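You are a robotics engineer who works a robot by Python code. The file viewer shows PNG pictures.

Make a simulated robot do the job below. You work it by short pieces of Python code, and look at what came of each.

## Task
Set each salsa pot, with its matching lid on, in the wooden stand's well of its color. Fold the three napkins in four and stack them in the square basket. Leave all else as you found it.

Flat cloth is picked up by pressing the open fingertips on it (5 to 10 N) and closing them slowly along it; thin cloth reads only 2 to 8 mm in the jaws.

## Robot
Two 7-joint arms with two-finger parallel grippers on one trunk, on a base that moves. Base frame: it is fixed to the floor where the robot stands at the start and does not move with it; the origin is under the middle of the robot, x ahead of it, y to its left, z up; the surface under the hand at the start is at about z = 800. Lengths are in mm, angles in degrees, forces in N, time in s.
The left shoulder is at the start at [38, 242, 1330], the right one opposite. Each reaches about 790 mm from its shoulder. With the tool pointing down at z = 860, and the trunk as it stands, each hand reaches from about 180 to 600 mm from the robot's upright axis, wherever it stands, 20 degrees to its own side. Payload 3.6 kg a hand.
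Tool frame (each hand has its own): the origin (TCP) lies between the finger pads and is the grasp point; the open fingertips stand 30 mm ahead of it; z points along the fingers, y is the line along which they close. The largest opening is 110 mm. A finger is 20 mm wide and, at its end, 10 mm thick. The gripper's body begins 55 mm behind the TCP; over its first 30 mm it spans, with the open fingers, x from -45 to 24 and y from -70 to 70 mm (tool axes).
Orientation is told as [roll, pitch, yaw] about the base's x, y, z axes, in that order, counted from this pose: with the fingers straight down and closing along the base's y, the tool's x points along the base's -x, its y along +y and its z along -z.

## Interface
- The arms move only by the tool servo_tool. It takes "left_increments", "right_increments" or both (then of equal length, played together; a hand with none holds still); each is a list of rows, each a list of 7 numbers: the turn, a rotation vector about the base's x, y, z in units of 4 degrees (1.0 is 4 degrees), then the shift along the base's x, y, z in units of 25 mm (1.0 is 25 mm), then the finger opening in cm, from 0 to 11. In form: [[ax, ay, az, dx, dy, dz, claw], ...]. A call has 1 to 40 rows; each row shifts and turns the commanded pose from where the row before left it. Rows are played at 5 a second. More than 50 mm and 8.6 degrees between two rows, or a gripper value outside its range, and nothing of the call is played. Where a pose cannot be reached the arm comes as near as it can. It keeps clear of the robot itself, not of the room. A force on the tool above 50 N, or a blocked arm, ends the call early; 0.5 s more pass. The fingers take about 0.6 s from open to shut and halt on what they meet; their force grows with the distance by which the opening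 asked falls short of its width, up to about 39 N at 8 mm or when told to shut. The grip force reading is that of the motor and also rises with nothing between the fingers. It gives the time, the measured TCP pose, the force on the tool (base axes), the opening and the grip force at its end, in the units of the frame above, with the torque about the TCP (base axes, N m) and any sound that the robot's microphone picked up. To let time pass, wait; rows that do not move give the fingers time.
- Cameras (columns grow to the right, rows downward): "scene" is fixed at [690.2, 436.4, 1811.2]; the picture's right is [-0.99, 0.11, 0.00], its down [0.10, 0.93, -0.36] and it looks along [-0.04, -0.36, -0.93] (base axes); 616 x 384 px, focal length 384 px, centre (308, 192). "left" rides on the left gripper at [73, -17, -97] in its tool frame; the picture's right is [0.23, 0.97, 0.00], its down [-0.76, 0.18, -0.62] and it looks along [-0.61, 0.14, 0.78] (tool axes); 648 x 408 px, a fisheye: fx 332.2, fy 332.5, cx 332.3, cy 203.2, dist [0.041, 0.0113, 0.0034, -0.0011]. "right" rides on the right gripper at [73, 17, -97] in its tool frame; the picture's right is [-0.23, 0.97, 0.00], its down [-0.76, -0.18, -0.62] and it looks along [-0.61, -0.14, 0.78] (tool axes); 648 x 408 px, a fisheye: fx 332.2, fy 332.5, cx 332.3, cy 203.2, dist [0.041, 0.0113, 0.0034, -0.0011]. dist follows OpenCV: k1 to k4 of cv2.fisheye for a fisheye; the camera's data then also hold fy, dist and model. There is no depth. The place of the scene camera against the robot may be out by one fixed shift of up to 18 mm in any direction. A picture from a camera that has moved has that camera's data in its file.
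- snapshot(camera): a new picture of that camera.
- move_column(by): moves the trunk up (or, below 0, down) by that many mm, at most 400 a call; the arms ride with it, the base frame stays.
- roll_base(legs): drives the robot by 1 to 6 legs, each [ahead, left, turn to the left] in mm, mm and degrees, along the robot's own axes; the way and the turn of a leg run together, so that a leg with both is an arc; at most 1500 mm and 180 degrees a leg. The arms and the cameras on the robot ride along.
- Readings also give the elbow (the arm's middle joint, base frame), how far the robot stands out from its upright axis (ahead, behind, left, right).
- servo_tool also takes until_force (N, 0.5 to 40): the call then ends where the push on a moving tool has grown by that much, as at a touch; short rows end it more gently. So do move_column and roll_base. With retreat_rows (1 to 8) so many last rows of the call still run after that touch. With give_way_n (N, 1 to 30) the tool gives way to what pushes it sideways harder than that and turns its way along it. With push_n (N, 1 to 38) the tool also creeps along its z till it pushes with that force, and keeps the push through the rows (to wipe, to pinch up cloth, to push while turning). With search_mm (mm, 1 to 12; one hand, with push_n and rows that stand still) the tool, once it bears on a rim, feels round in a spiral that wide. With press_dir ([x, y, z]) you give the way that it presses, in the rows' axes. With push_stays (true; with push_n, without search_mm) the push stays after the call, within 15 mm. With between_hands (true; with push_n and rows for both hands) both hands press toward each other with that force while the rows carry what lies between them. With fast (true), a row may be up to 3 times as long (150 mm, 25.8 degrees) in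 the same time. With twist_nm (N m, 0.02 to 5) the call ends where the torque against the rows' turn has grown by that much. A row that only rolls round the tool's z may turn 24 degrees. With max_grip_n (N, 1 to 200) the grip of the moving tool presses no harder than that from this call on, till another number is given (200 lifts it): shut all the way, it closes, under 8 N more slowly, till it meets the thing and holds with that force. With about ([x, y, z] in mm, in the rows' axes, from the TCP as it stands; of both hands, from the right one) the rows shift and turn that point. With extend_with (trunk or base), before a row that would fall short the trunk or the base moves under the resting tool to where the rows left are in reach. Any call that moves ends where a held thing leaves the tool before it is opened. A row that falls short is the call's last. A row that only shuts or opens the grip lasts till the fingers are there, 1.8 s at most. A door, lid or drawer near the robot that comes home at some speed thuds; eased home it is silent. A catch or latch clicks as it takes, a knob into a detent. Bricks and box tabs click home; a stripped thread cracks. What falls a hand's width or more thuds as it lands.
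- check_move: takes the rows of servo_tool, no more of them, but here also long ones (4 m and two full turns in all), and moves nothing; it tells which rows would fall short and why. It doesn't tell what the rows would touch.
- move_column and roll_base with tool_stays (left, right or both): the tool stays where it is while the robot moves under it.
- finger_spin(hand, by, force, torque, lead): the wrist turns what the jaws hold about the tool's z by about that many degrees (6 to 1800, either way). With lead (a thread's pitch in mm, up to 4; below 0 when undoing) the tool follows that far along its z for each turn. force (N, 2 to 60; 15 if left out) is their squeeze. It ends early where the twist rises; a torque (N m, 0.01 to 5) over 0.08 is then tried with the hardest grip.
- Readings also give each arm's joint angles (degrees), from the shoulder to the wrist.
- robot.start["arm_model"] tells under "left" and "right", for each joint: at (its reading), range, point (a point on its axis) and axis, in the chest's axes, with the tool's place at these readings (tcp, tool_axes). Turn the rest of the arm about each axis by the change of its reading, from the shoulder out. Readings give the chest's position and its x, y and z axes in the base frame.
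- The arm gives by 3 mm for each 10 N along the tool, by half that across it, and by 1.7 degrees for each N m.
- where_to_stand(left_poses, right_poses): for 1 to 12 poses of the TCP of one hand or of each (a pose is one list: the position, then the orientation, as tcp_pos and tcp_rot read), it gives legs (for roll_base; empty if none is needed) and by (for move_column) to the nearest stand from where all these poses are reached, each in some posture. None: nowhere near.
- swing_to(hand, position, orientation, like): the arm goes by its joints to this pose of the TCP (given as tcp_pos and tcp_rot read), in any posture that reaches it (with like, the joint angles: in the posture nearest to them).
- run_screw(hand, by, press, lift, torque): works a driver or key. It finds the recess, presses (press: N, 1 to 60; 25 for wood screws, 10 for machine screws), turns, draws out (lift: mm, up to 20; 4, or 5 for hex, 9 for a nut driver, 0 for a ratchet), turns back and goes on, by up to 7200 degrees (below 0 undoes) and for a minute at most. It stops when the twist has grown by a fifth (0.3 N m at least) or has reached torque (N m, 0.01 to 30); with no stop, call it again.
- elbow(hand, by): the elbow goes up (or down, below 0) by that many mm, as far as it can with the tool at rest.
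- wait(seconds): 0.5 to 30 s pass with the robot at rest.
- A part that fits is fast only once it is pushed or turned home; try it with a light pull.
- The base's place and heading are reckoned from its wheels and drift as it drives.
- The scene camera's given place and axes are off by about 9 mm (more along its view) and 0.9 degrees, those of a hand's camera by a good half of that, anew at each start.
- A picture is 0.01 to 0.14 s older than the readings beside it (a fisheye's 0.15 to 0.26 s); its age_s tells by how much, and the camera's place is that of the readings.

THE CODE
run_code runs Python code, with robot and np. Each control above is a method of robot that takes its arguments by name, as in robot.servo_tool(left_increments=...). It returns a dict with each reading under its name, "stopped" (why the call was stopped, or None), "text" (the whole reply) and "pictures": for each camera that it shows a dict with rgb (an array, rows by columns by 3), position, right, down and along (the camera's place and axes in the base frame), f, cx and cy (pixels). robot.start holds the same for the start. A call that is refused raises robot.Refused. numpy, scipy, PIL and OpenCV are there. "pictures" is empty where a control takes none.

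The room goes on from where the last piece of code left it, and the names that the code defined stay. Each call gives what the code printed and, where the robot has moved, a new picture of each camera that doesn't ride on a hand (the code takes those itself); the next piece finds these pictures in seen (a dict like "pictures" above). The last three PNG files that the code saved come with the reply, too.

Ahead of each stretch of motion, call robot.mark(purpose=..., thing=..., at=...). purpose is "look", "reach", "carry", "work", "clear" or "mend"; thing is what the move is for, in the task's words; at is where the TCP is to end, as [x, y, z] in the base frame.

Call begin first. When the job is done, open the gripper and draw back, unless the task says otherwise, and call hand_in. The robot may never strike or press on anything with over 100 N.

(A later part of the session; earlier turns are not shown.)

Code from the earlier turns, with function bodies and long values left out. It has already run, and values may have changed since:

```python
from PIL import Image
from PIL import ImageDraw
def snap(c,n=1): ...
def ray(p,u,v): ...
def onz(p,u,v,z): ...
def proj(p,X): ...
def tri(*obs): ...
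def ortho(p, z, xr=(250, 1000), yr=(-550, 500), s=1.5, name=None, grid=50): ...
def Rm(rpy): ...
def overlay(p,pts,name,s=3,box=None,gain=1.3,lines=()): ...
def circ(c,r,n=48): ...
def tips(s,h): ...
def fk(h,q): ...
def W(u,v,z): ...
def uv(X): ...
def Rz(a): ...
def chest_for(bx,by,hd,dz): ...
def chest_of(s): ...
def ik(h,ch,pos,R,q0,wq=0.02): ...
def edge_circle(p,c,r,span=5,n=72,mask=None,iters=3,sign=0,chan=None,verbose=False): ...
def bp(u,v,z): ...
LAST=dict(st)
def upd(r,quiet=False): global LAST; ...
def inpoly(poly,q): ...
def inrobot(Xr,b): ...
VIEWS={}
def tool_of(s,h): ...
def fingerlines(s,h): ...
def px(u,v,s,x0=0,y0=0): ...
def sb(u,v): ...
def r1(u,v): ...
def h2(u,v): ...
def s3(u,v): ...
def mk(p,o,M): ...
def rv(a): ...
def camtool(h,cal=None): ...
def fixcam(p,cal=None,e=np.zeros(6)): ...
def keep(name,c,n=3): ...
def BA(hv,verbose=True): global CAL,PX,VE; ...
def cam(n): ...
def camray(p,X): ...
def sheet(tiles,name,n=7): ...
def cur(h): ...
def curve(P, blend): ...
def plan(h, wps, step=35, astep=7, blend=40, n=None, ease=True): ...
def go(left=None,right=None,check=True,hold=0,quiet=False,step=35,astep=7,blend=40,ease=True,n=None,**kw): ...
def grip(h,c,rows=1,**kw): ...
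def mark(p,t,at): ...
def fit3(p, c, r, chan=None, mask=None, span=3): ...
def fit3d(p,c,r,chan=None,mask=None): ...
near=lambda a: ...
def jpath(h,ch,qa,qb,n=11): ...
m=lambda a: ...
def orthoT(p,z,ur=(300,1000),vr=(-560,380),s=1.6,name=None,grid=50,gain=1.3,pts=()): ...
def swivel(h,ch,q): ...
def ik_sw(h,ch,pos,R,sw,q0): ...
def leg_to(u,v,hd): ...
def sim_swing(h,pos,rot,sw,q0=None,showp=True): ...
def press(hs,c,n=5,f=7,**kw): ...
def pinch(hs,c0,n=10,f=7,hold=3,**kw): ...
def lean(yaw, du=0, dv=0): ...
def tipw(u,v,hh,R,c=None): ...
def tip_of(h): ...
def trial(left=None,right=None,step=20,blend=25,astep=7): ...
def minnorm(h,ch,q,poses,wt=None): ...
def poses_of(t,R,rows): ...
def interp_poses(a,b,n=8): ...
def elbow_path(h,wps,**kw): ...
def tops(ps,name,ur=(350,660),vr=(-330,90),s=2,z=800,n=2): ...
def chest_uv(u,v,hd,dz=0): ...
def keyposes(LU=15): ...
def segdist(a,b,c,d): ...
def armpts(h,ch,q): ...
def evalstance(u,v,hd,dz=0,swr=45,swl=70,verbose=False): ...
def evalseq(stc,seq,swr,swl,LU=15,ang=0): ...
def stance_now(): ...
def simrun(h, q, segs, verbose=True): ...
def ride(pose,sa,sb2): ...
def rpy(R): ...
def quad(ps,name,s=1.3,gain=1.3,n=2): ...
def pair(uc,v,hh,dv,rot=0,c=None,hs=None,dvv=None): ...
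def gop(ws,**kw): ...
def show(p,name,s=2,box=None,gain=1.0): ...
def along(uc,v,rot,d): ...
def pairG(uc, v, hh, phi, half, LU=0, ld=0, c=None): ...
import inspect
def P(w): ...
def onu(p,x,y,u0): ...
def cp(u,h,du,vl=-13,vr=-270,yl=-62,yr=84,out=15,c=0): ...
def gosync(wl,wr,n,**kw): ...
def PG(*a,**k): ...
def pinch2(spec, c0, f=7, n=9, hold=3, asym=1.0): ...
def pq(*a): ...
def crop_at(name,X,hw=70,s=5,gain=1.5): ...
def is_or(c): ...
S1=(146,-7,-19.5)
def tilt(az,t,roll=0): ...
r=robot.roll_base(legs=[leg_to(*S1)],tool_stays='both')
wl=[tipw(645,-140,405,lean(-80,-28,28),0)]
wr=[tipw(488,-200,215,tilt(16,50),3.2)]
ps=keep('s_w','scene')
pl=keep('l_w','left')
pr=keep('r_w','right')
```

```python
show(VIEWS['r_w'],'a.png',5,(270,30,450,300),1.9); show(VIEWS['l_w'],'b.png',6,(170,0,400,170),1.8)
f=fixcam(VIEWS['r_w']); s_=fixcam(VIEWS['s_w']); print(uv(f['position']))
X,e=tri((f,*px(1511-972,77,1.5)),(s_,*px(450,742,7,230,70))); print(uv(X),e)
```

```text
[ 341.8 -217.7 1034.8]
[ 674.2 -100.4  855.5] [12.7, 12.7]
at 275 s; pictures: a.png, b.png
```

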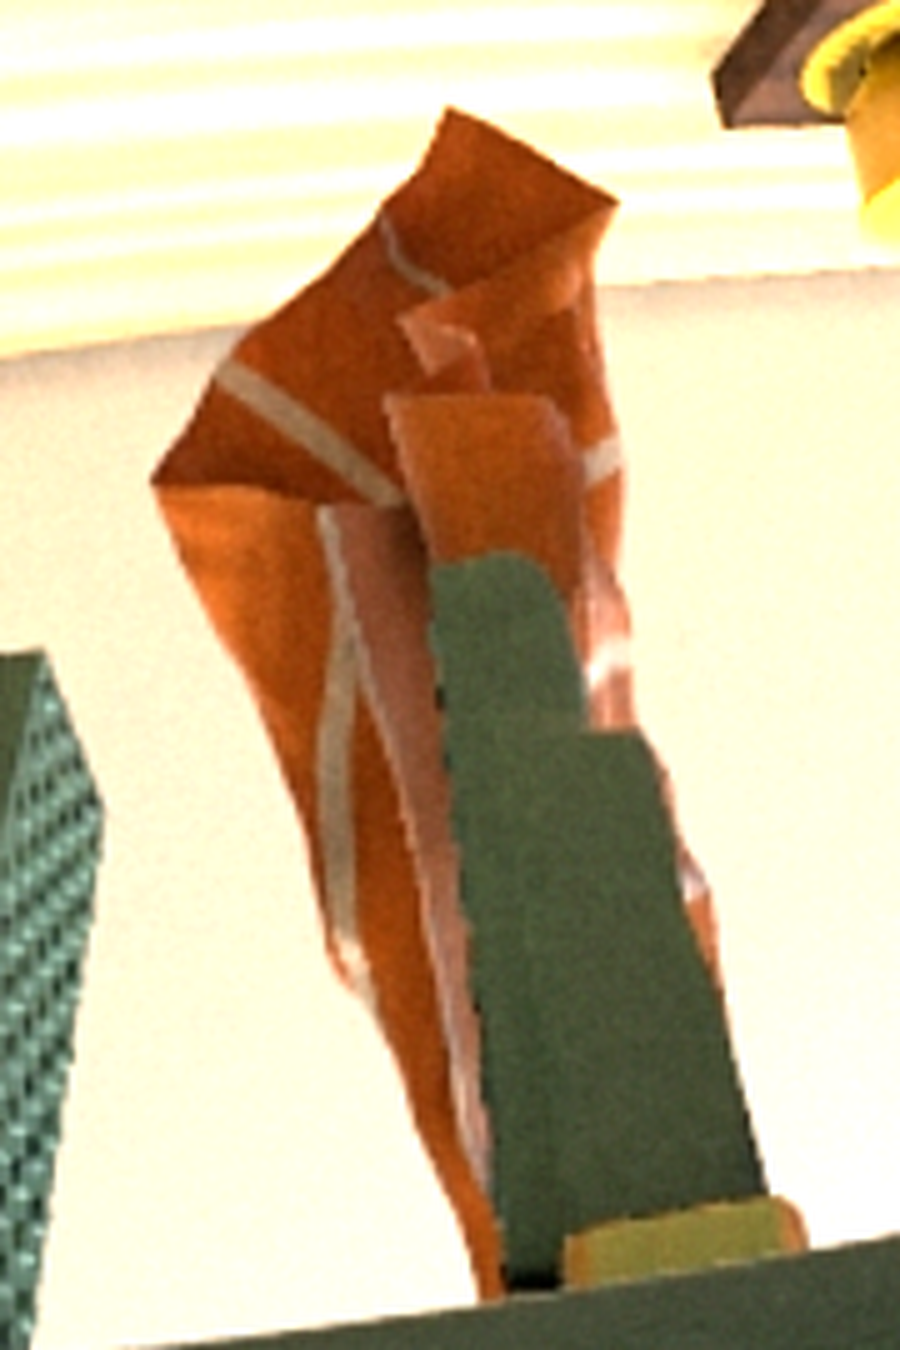

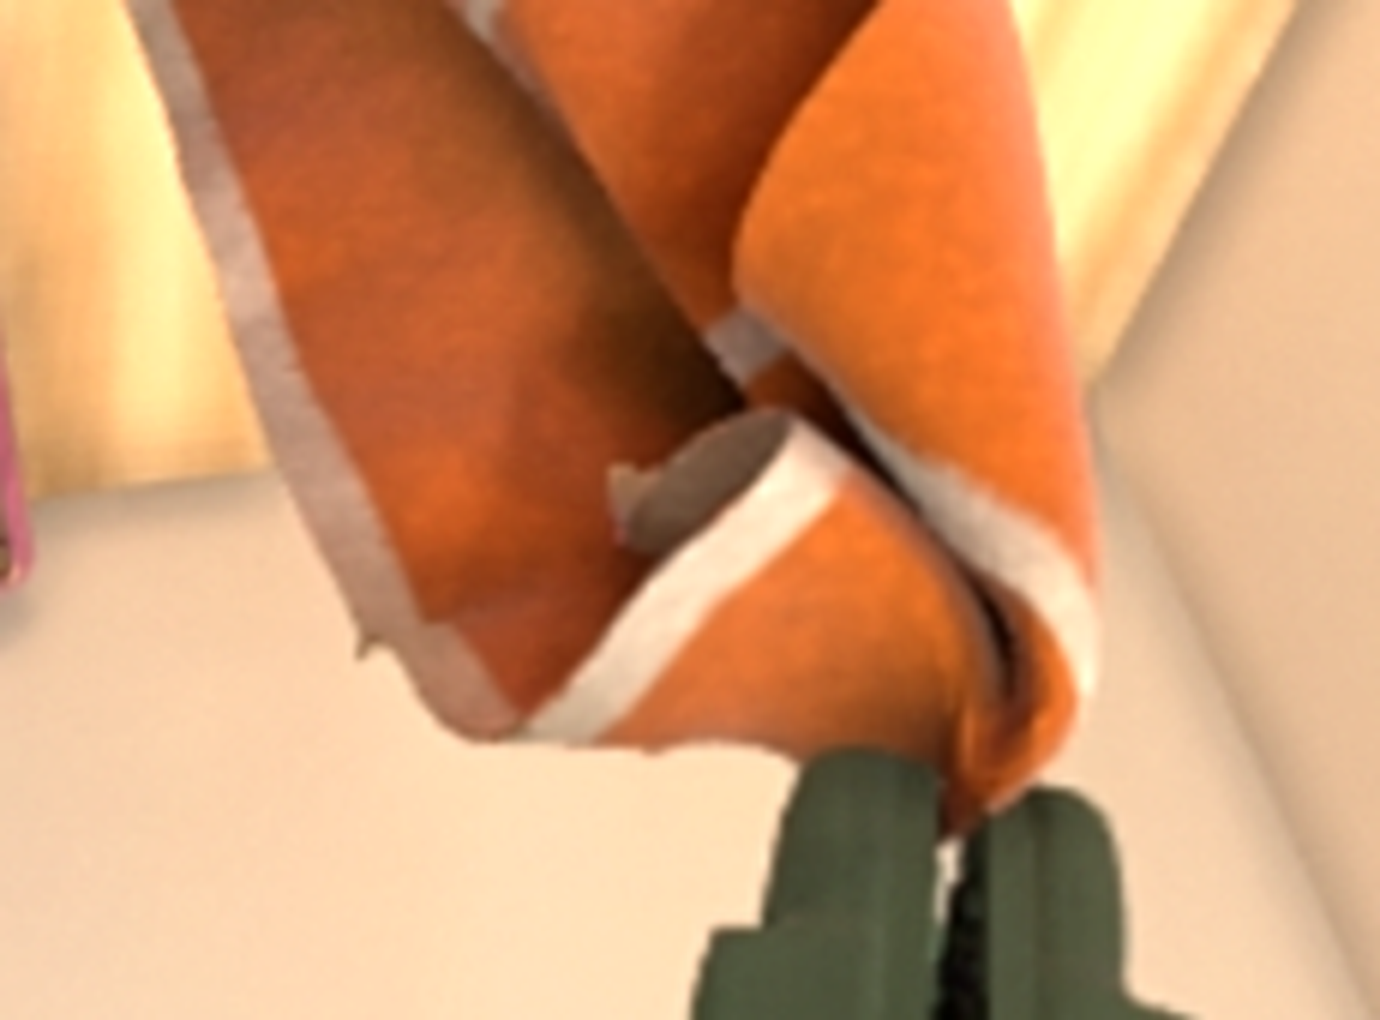

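```python
f=fixcam(VIEWS['r_w']); l_=fixcam(VIEWS['l_w'])
def plane_hit(pa,q,pb,q1,q2):
    n=np.cross(ray(pb,*q1),ray(pb,*q2)); d=ray(pa,*q); t=n@(pb['position']-pa['position'])/(n@d); return pa['position']+t*d
h1,h2_=px(128,0,6,170,0),px(355,615,6,170,0)
for q in((320,508),(350,650),(415,900),(460,1150)):
    print(q,uv(plane_hit(f,px(*q,5,270,30),l_,h1,h2_)))
for nm,q in(('A',(320,508)),('fold',(152,485)),('C?',(388,398)),('D',(450,105))):
    print(nm,[onu(f,*px(*q,5,270,30),u).round().tolist() for u in(560,600,640,680)])
im=Image.fromarray(np.clip(VIEWS['s_w']['rgb']*1.7,0,255).astype(np.uint8)).crop((230,70,370,210)).resize((980,980),Image.LANCZOS); d=ImageDraw.Draw(im)
for q,col in(((320,508),'cyan'),((152,485),'yellow'),((388,398),'lime')):
    for u in range(540,720,20):
        X=W(*onu(f,*px(*q,5,270,30),u)); a=proj(s_,X[None])[0]; x,y=(a[0]+.5-230)*7,(a[1]+.5-70)*7; d.ellipse([x-3,y-3,x+3,y+3],fill=col); d.text((x,y+4),str(u),fill=col)
im.save('a.png')
```

```text
(320, 508) [ 597.2 -171.9  971.1]
(350, 650) [ 599.2 -170.9  994.2]
(415, 900) [ 602.1 -167.2 1035.1]
(460, 1150) [ 605.9 -166.3 1076.4]
A [[560.0, -179.0, 980.0], [600.0, -171.0, 970.0], [640.0, -164.0, 960.0], [680.0, -157.0, 950.0]]
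fold [[560.0, -201.0, 974.0], [600.0, -197.0, 963.0], [640.0, -194.0, 951.0], [680.0, -191.0, 940.0]]
C? [[560.0, -166.0, 966.0], [600.0, -157.0, 953.0], [640.0, -147.0, 941.0], [680.0, -138.0, 928.0]]
D [[560.0, -148.0, 921.0], [600.0, -136.0, 901.0], [640.0, -123.0, 880.0], [680.0, -110.0, 859.0]]
at 275 s; pictures: a.png
```

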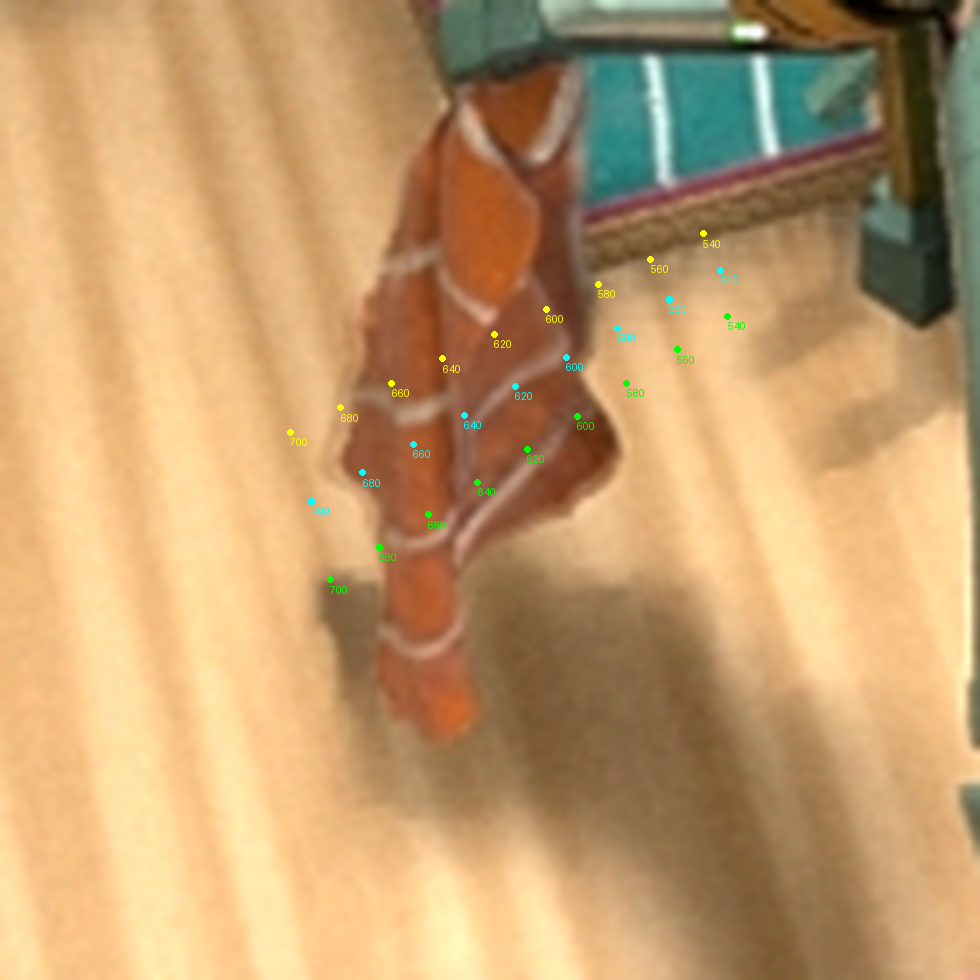

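```python
def at_tip(X,R,back=0,side=0,c=None): return (W(*X)-R[:,2]*(30+back)+R[:,1]*side,R,c)
for az,t in((25,55),(25,65),(25,72),(15,68)):
    R=tilt(az,t); w=[at_tip((596,-172,984),R,60,-8,3.0),at_tip((596,-172,984),R,-18,-8,3.0)]
    print(az,t,elbow_path('right',w[:1])[2:],elbow_path('right',w)[2:],trial(None,w))
```

```text
25 55 (array([ 162., -447., 1098.]), array([ 26.,  37., -51., 121.,  42., -59.,  36.])) (array([ 206., -405., 1082.]), array([ 30.,  26., -55., 103.,  38., -52.,  29.])) (9, 'every row is in reach')
25 65 (array([ 130., -449., 1093.]), array([ 20.,  39., -51., 119.,  27., -39.,  33.])) (array([ 187., -408., 1077.]), array([ 27.,  28., -55., 102.,  26., -35.,  29.])) (9, 'every row is in reach')
25 72 (array([ 111., -442., 1087.]), array([ 15.,  39., -50., 116.,  15., -25.,  33.])) (array([ 175., -404., 1071.]), array([ 24.,  28., -55., 100.,  16., -23.,  31.])) (9, 'every row is in reach')
15 68 (array([ 107., -406., 1062.]), array([ 11.,  32., -48., 121.,   7., -45.,  47.])) (array([ 167., -374., 1053.]), array([ 20.,  22., -51., 104.,   6., -39.,  44.])) (8, 'every row is in reach')
at 275 s; pictures: scene
```

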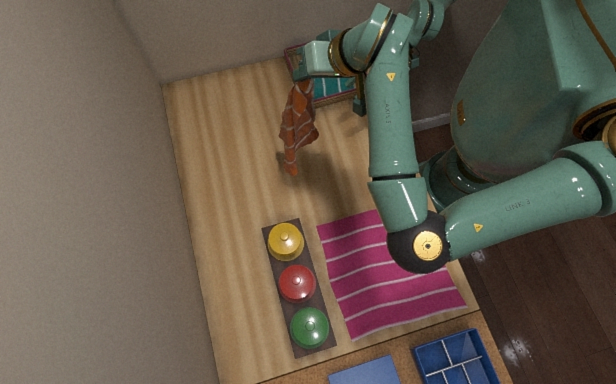

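```python
RA=tilt(25,64); w=[at_tip((596,-172,984),RA,55,-8,3.0)]
mark('reach','orange napkin: its hanging hem corner',at_tip((596,-172,984),RA,-18,-8,3.0)[0])
go(None,w,step=20,astep=5)
ps=keep('s_x','scene'); pl=keep('l_x','left'); pr=keep('r_x','right')
show(pr,'a.png',4,(200,0,480,300),1.9); show(ps,'b.png',7,(230,70,370,210),1.7); print(uv(fixcam(pr)['position']))
```

```text
t 276.6 stopped: None
  left uvz [ 631.5 -126.3 1227.7] rot [30.5, -26.8, -87.3] F [1.0, 0.2, 0.1] op 1.6 gf 5.3 q [78, 27, -64, 113, 86, -106, 39] el [ 568.  228. 1269.]
  right uvz [ 529.8 -212.1 1021.3] rot [-0.2, -63.9, 35.2] F [0.7, -0.6, 1.1] op 30.4 gf 0.0 q [21, 38, -51, 119, 28, -41, 33] el [ 135. -447. 1092.]
  extra {"right joints allow a turn about the tool's z of": [160.0, -320.0]}
[ 412.3 -241.   992.3]
at 277 s; pictures: scene, a.png, b.png
```

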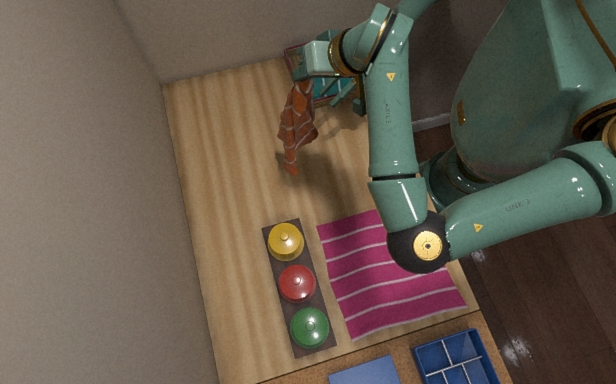

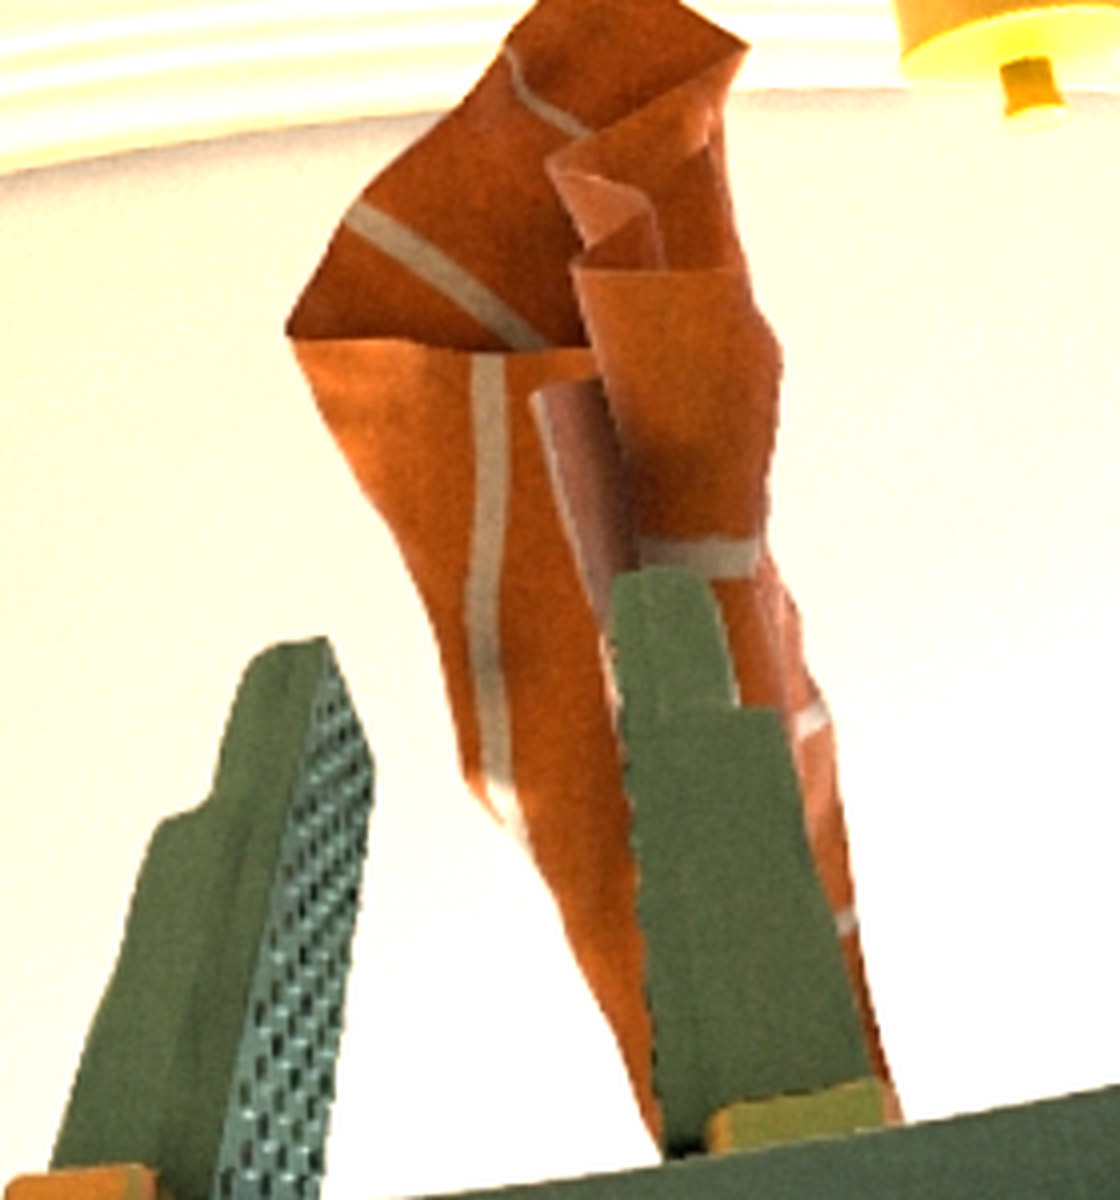

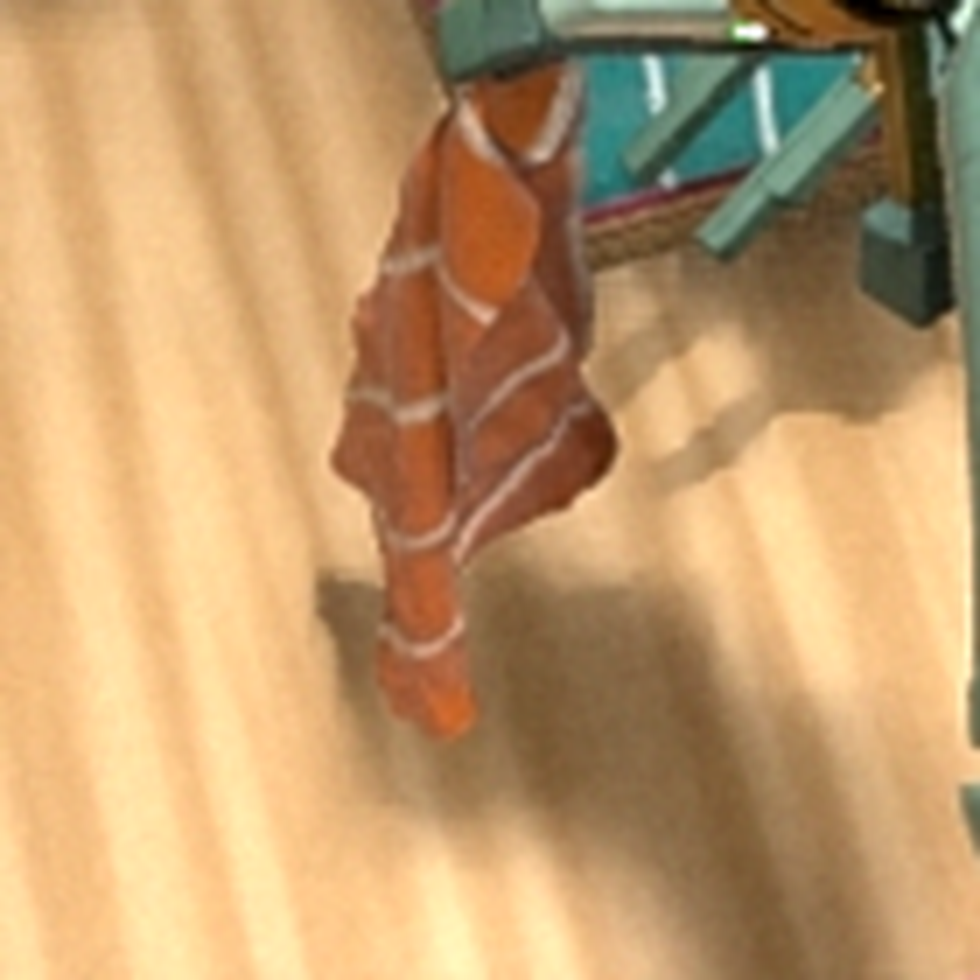

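```python
g=fixcam(VIEWS['r_x'])
for nm,a,b in(('A',(320,508),(530,395)),('C',(388,398),(570,267)),('Cfold',(555,400),(742,272)),('fold',(152,485),(287,335)),('A in',(408,505),(603,378)),('zz',(400,320),(545,160)),('Dfold',(618,203),(750,45))):
    X,e=tri((f,*px(*a,5,270,30)),(g,*px(*b,4,200,0))); print(nm,uv(X),e)
print('hem', [uv(plane_hit(g,px(*q,4,200,0),l_,h1,h2_)).round() for q in((530,395),(580,585))])
```

```text
A [ 596.3 -172.9  972.5] [1.4, 1.4]
C [ 616.2 -154.1  949.9] [1.8, 1.8]
Cfold [ 611.1 -125.7  955.3] [1.6, 1.6]
fold [ 664.8 -193.3  945.6] [1.4, 1.4]
A in [ 610.3 -155.3  970.4] [1.1, 1.1]
zz [ 655.7 -138.5  920.5] [0.9, 0.9]
Dfold [659.1 -84.8 897. ] [0.6, 0.6]
hem [array([ 598., -173.,  973.]), array([ 600., -171., 1002.])]
at 277 s; pictures: none, as the robot has not moved
```

```python
RA=tilt(36,64); w=[at_tip((608,-159.5,977),RA,28,0,2.8),at_tip((608,-159.5,977),RA,0,0,2.6)]
print(elbow_path('right',w))
go(None,w,step=16,astep=4,blend=15)
pr=keep('r_y','right'); show(pr,'a.png',4,(200,0,480,300),1.9)
```

```text
(array([ 185., -460., 1117.]), array([ 35.,  38., -64., 108.,  41., -29.,  20.]), array([ 215., -442., 1114.]), array([ 39.,  33., -67.,  99.,  43., -26.,  16.]))
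t 278.2 stopped: None
  left uvz [ 631.6 -126.5 1227.7] rot [30.5, -26.8, -87.3] F [1.3, 0.2, 0.5] op 1.6 gf 6.4 q [78, 27, -64, 113, 86, -106, 39] el [ 568.  228. 1269.]
  right uvz [ 586.8 -174.9  989.7] rot [-0.5, -64.2, 47.0] F [0.7, -0.5, 1.3] op 27.2 gf 0.0 q [39, 33, -68, 99, 43, -25, 16] el [ 215. -443. 1114.]
  extra {"right joints allow a turn about the tool's z of": [200.0, -330.0]}
at 279 s; pictures: scene, a.png
```

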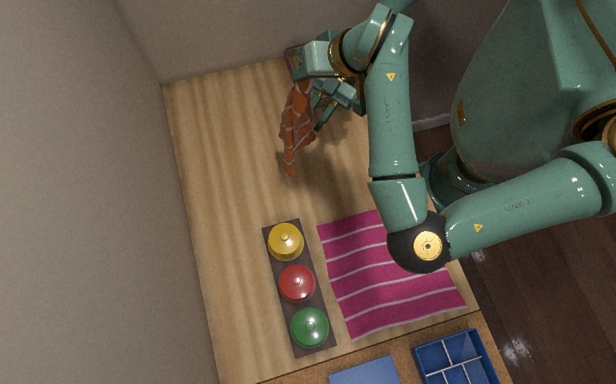

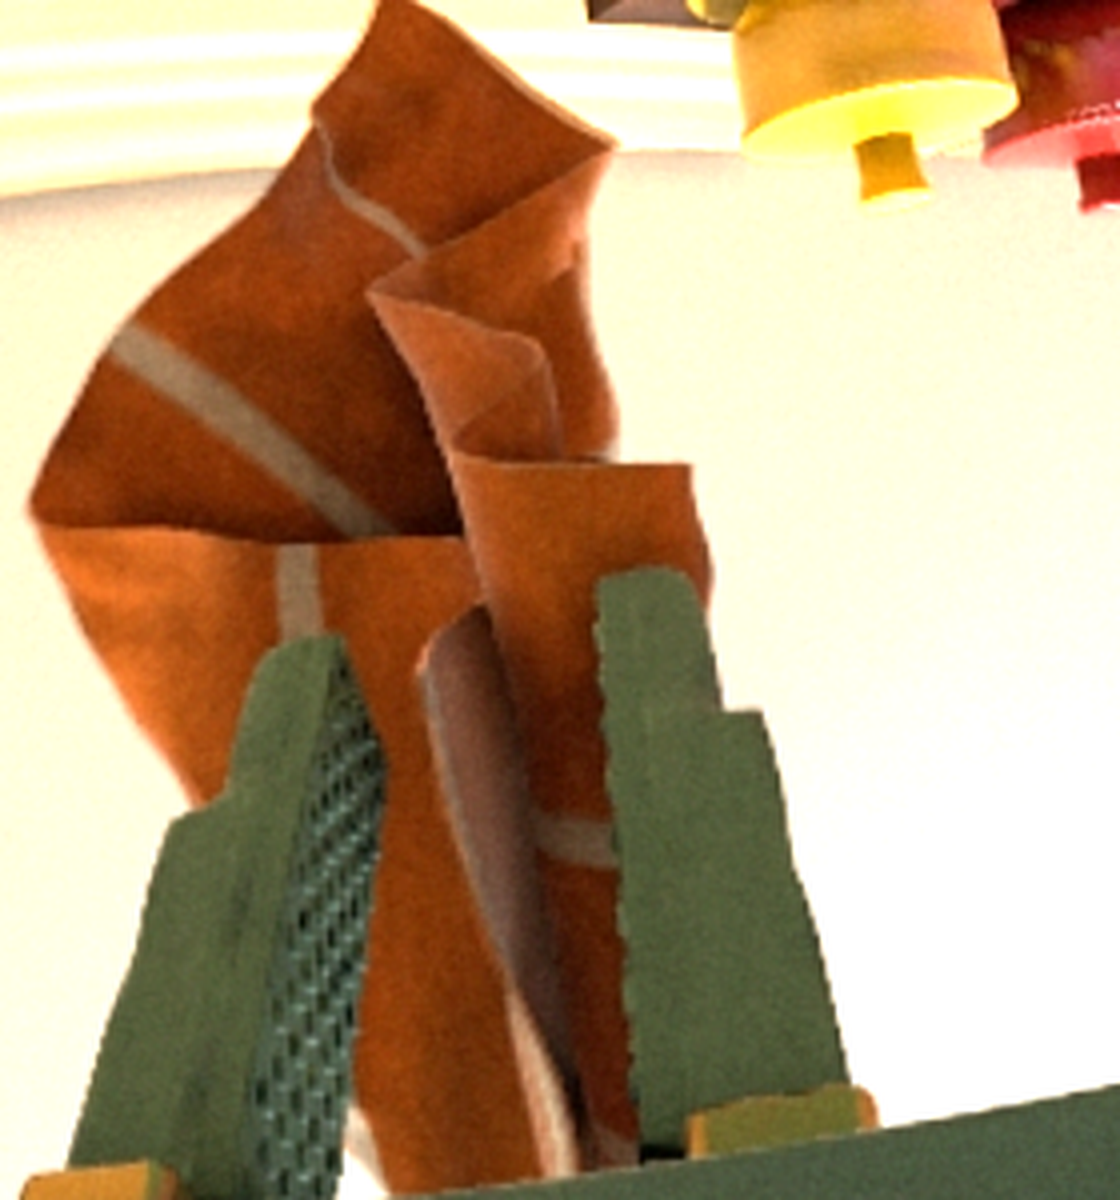

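```python
mark('work','orange napkin: take its hem corner',cur('right')[0])
grip('right',0,2)
wl=[tipw(632,-95,370,lean(-75,-25,22),0)]; wr=[at_tip((600,-215,1020),tilt(45,48),0,0,0)]
print(elbow_path('right',wr))
gosync(wl,wr,6)
ps=keep('s_z','scene'); pl=keep('l_z','left'); pr=keep('r_z','right')
quad([pl,pr],'b.png',s=1.5,gain=1.4); show(ps,'a.png',7,(230,60,380,210),1.5)
```

```text
t 279.6 stopped: None
  left uvz [ 631.6 -126.4 1227.7] rot [30.5, -26.8, -87.3] F [1.1, 0.4, 0.2] op 1.6 gf 5.4 q [78, 27, -64, 113, 86, -106, 39] el [ 568.  228. 1269.]
  right uvz [ 587.  -175.2  990.3] rot [-0.4, -64.1, 46.9] F [0.7, -0.6, 1.2] op 1.6 gf 39.1 q [39, 33, -68, 99, 43, -26, 16] el [ 215. -443. 1115.]
  extra {'left_mean force': [0.96, 0.15, 0.33], 'right_mean force': [0.74, -0.59, 1.26], "right joints allow a turn about the tool's z of": [200.0, -330.0]}
(array([ 254., -497., 1219.]), array([ 65.,  42., -84., 102.,  83., -40.,   4.]), array([ 254., -497., 1219.]), array([ 65.,  42., -84., 102.,  83., -40.,   4.]))
t 281.1 stopped: stopped in row 5 (right hand): the arm was blocked; the commanded pose is now the measured one
  left uvz [ 625.3 -104.5 1210.8] rot [27.2, -25.2, -83.9] F [1.0, 0.3, 0.4] op 1.6 gf 5.4 q [77, 30, -66, 116, 89, -108, 42] el [ 566.  246. 1267.]
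  right uvz [ 584.2 -201.9 1014.8] rot [-0.4, -55.8, 51.4] F [0.9, 0.1, 1.0] op 1.6 gf 38.6 q [53, 39, -77, 102, 63, -32, 12] el [ 238. -478. 1170.]
  extra {"left joints allow a turn about the tool's z of": [210.0, -130.0], "right joints allow a turn about the tool's z of": [190.0, -330.0], 'the right forearm leant on something, up to 26 N': '', 'stops so far': 1, 'stopped in row 5 (right hand)': 'the arm was blocked; the commanded pose is now the measured one'}
at 285 s; pictures: scene, b.png, a.png
```

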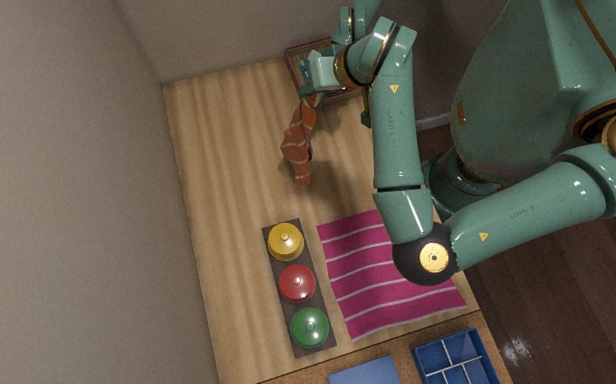

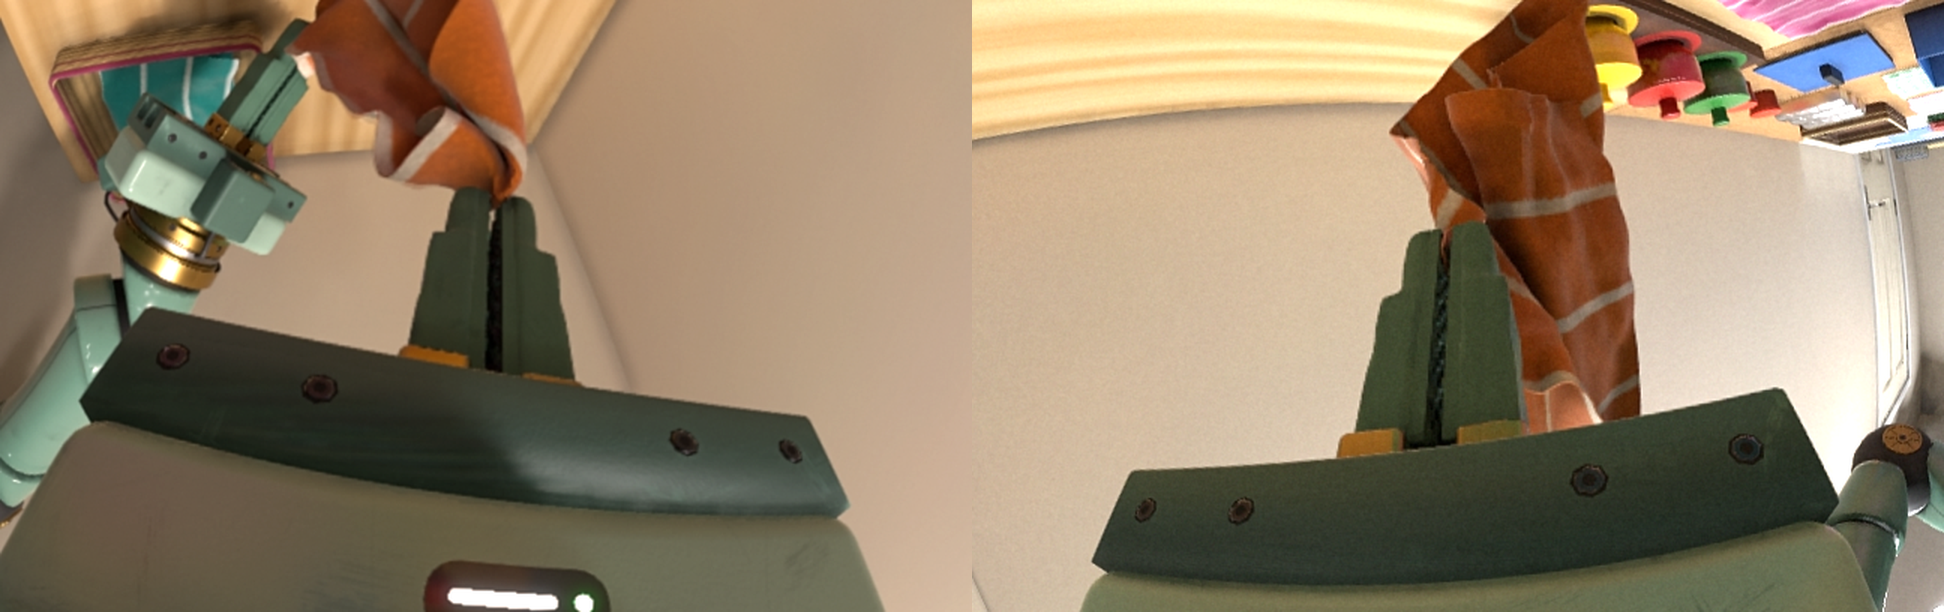

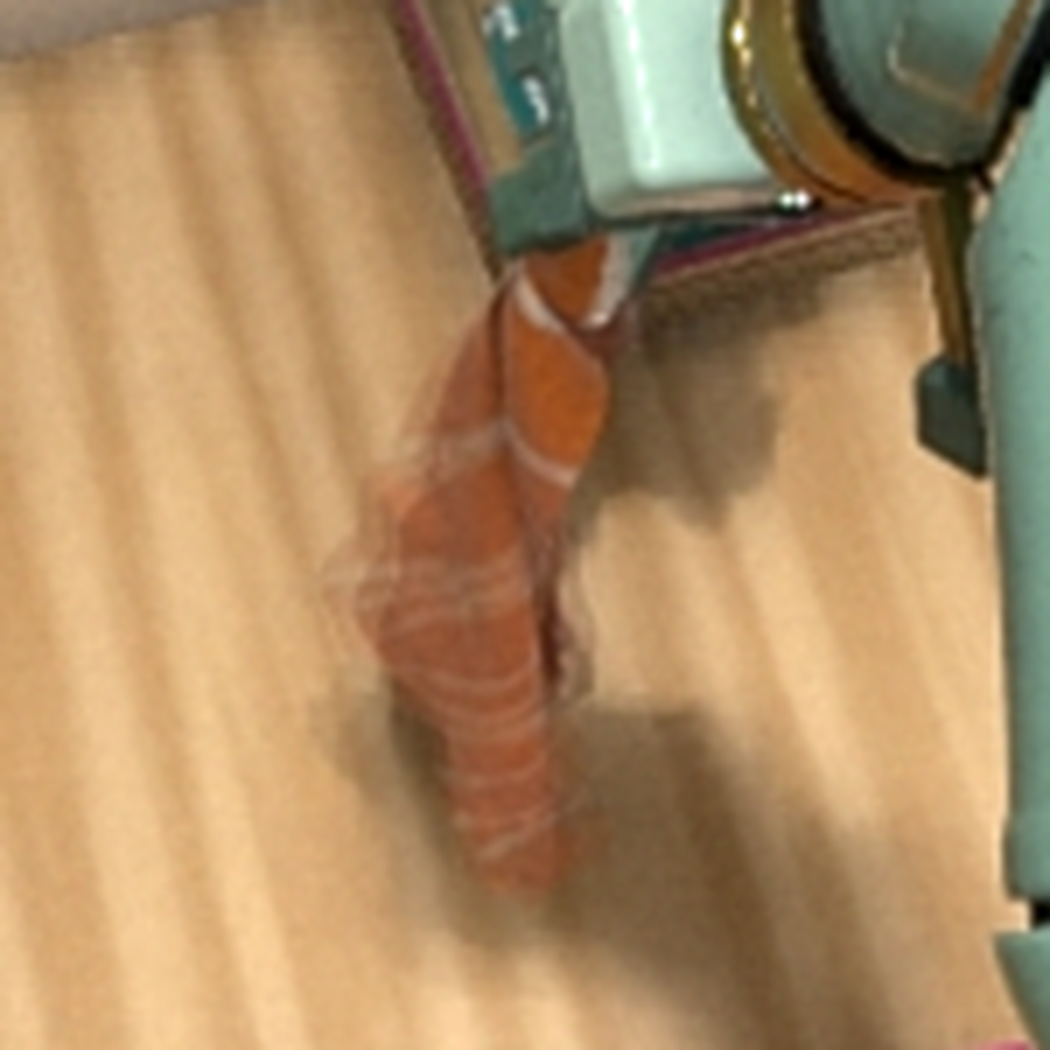

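```python
print(LAST['text'][-700:])
ch=chest_of(LAST); q=LAST['right_joint angles']; print(swivel('right',ch,q))
t,R=cur('right')
for sw in(60,50,40,30):
    qq,e,el=ik_sw('right',ch,t,R,sw,q); print(sw,qq.round(),e,el)
_servo=robot.servo_tool
def wall_ok(rows,lim=-460):
    o=minnorm('right',chest_of(LAST),LAST['right_joint angles'],poses_of(*cur('right'),np.array(rows))); m=min(e[1] for q_,e in o); now=uv(LAST['right_elbow'])[1]
    if m<min(lim,now-1): raise Exception('right elbow would reach v=%.0f'%m)
src=inspect.getsource(go).replace("    r=robot.servo_tool(**args,**kw)","    if 'right' in rows: wall_ok(rows['right'])\n    r=robot.servo_tool(**args,**kw)")
exec(src)
src2=inspect.getsource(gosync).replace("    r=robot.servo_tool(**args,**kw)","    wall_ok(rows['right'])\n    r=robot.servo_tool(**args,**kw)")
exec(src2); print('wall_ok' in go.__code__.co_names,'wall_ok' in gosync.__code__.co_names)
```

```text
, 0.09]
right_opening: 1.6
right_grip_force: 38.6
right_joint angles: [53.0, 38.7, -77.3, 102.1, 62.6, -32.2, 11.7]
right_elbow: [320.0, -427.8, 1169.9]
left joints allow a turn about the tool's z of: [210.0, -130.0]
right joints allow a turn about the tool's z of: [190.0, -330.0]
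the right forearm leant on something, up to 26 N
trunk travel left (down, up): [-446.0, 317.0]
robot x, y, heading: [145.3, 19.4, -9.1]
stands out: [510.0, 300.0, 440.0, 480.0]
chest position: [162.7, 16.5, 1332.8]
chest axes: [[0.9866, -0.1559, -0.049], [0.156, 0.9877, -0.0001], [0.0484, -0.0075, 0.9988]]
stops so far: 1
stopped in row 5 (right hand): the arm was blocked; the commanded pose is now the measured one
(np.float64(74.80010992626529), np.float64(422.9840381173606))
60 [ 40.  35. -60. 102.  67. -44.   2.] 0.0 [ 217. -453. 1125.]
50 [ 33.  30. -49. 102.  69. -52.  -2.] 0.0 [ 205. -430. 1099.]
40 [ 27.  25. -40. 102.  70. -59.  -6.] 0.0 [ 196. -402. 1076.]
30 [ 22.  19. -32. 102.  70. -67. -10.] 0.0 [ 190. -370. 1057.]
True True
at 285 s; pictures: none, as the robot has not moved
```

```python
mark('mend','right elbow off the wall',cur('right')[0])
r=robot.elbow(hand='right',by=-85); upd(r)
wr=[tipw(615,-190,300,lean(62,-30,-18),0),tipw(625,-185,410,lean(75,-28,-15),0)]
wl=[tipw(625,-10,300,tilt(-45,42),0),tipw(620,-80,205,tilt(-45,58),0)]
print(elbow_path('right',wr),elbow_path('left',wl)); print(trial(wl,wr))
```

```text
t 286.1 stopped: None
  left uvz [ 624.8 -104.  1211.4] rot [27.3, -25.2, -83.9] F [0.8, 0.1, 0.2] op 1.6 gf 5.8 q [77, 30, -66, 116, 89, -108, 42] el [ 565.  246. 1267.]
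  right uvz [ 584.1 -201.6 1015.1] rot [-0.4, -55.9, 51.5] F [0.6, -0.1, 1.0] op 1.6 gf 38.7 q [30, 28, -44, 102, 70, -55, -5] el [ 200. -416. 1087.]
  extra {'stops so far': 1}
(array([ 286., -428., 1155.]), array([ 52.,  25., -52., 107.,  78., -92.,  19.]), array([ 349., -423., 1255.]), array([  75.,   20.,  -55.,  101.,  100., -112.,   21.])) (array([ 562.,  257., 1260.]), array([  75.,   32.,  -65.,  118.,   87., -106.,   45.]), array([ 449.,  339., 1118.]), array([ 32.,  41., -64., 121.,  17., -63.,  71.]))
(15, 'every row is in reach')
at 286 s; pictures: scene
```

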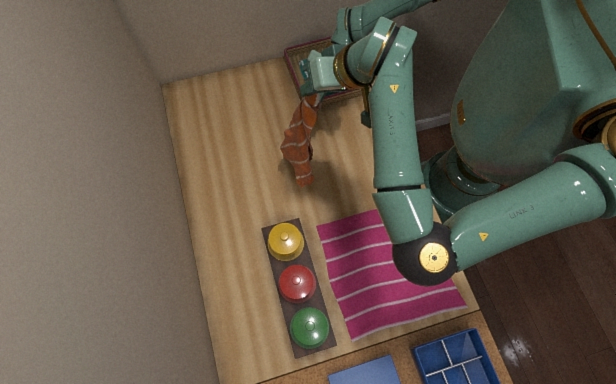

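```python
wr=[tipw(615,-195,310,lean(62,-30,-18),0),tipw(625,-185,412,lean(75,-28,-15),0)]
wl=[tipw(625,0,310,tilt(-45,42),0),tipw(620,-85,224,tilt(-45,58),0)]
mark('work','orange napkin: hang it from its hem corner',wr[-1][0])
gosync(wl,wr,15)
ps=keep('s_A','scene'); pl=keep('l_A','left'); pr=keep('r_A','right')
quad([pl,pr],'b.png',s=1.5,gain=1.4); show(ps,'a.png',7,(230,40,400,210),1.5)
```

```text
t 289.7 stopped: None
  left uvz [ 602.2  -68.5 1043. ] rot [-0.8, -58.4, -34.0] F [1.9, -2.5, 8.1] op 1.9 gf 6.3 q [34, 40, -63, 123, 21, -67, 72] el [ 458.  333. 1122.]
  right uvz [ 611.6 -191.6 1235.3] rot [-20.0, -24.8, 79.7] F [-0.1, 2.4, -6.7] op 1.6 gf 39.0 q [76, 20, -56, 101, 101, -111, 21] el [ 350. -424. 1260.]
  extra {"left joints allow a turn about the tool's z of": [320.0, -160.0], "right joints allow a turn about the tool's z of": [150.0, -200.0], 'stops so far': 1}
at 292 s; pictures: scene, b.png, a.png
```

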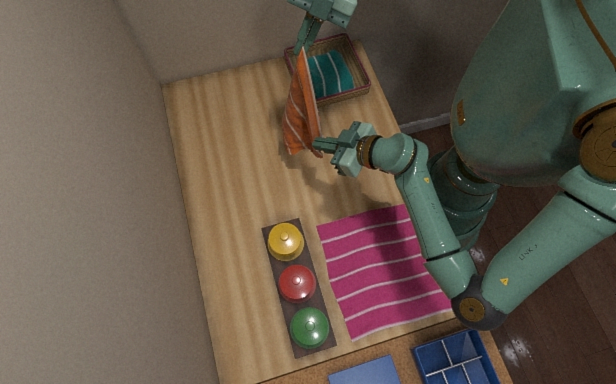

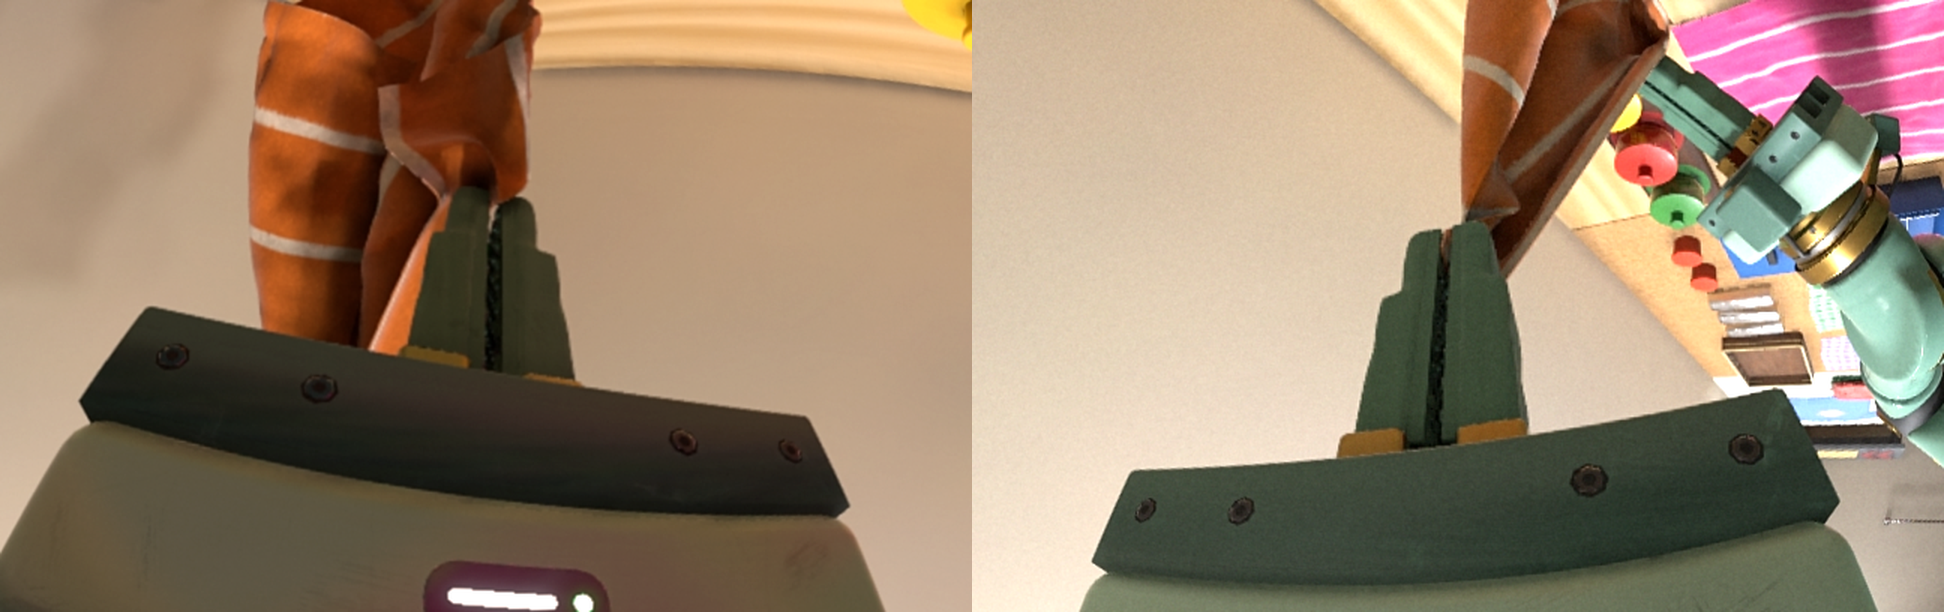

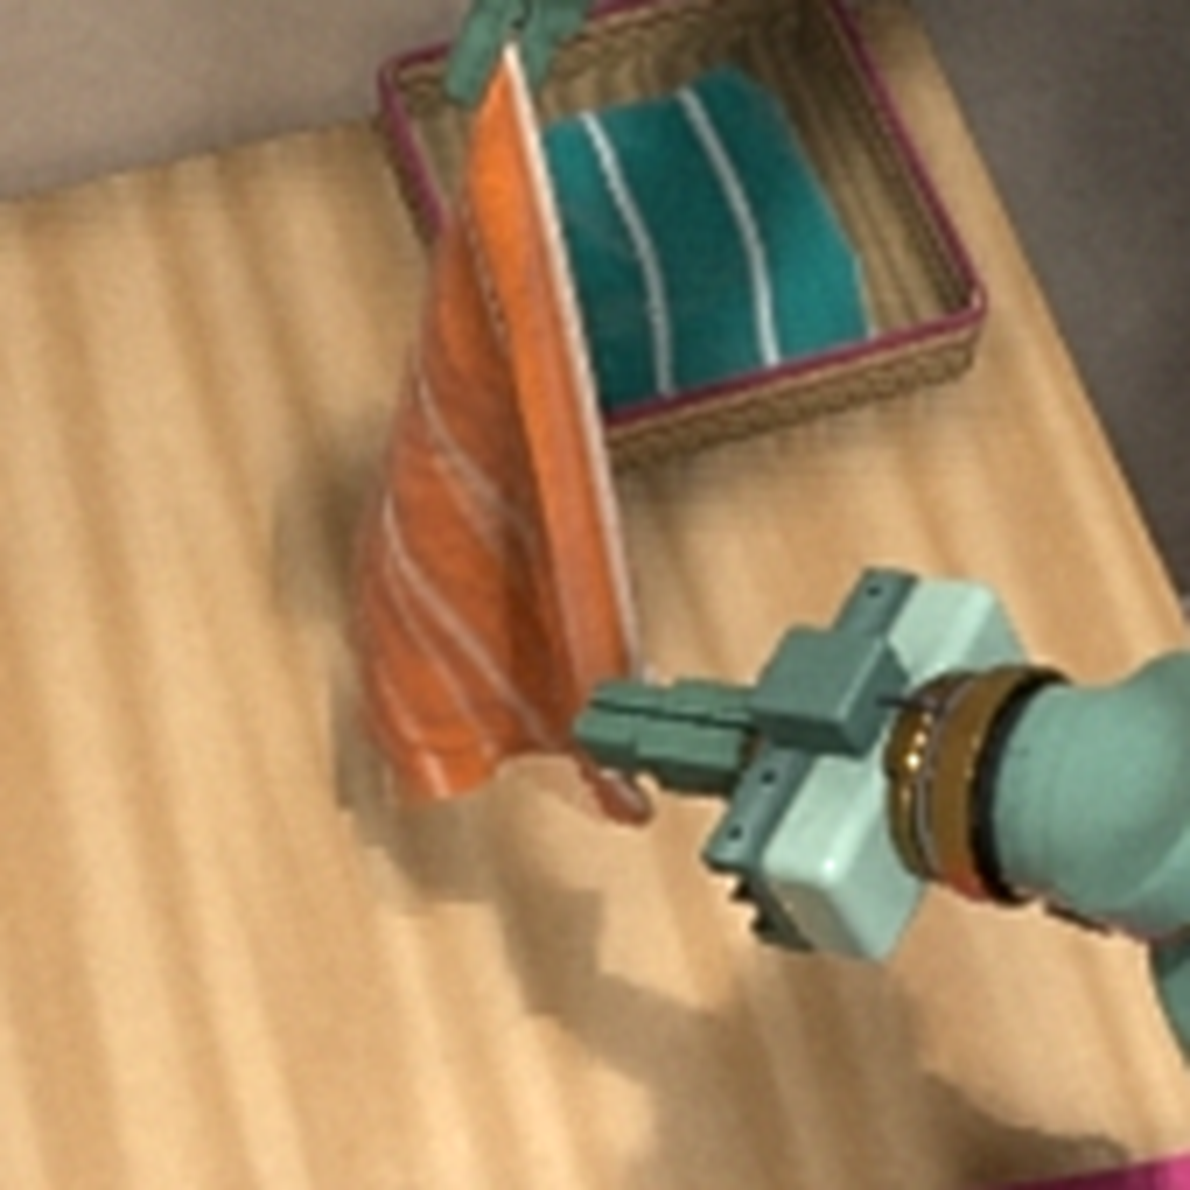

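```python
mark('reach','orange napkin: its second hem corner',W(590,-135,950))
go([tipw(619,-87,228,tilt(-45,58),3.0)],n=2,ease=False,quiet=True)
go([tipw(585,-55,225,tilt(-45,60),3.0),tipw(550,-85,165,tilt(-48,62),3.0)],step=20,blend=25,hold=3)
ps=keep('s_B','scene'); pl=keep('l_B','left'); pr=keep('r_B','right')
quad([pl,pr],'b.png',s=1.5,gain=1.4); show(ps,'a.png',7,(230,40,400,210),1.5); show(pl,'c.png',4,(170,0,450,300),1.9)
```

```text
t 295.8 stopped: None
  left uvz [532.3 -65.4 979.6] rot [-0.2, -61.7, -37.3] F [1.4, 0.4, 0.7] op 29.8 gf 0.0 q [21, 40, -68, 122, -4, -58, 77] el [ 404.  347. 1090.]
  right uvz [ 611.7 -192.7 1237.8] rot [-20.1, -25.1, 79.6] F [0.7, -0.2, 0.6] op 1.6 gf 39.4 q [76, 20, -56, 101, 101, -110, 21] el [ 350. -425. 1260.]
  extra {'left_mean force': [1.24, 0.36, 0.63], 'right_mean force': [0.8, -0.16, 0.53], "left joints allow a turn about the tool's z of": [330.0, -170.0], 'stops so far': 1}
at 299 s; pictures: scene, b.png, a.png, c.png
```

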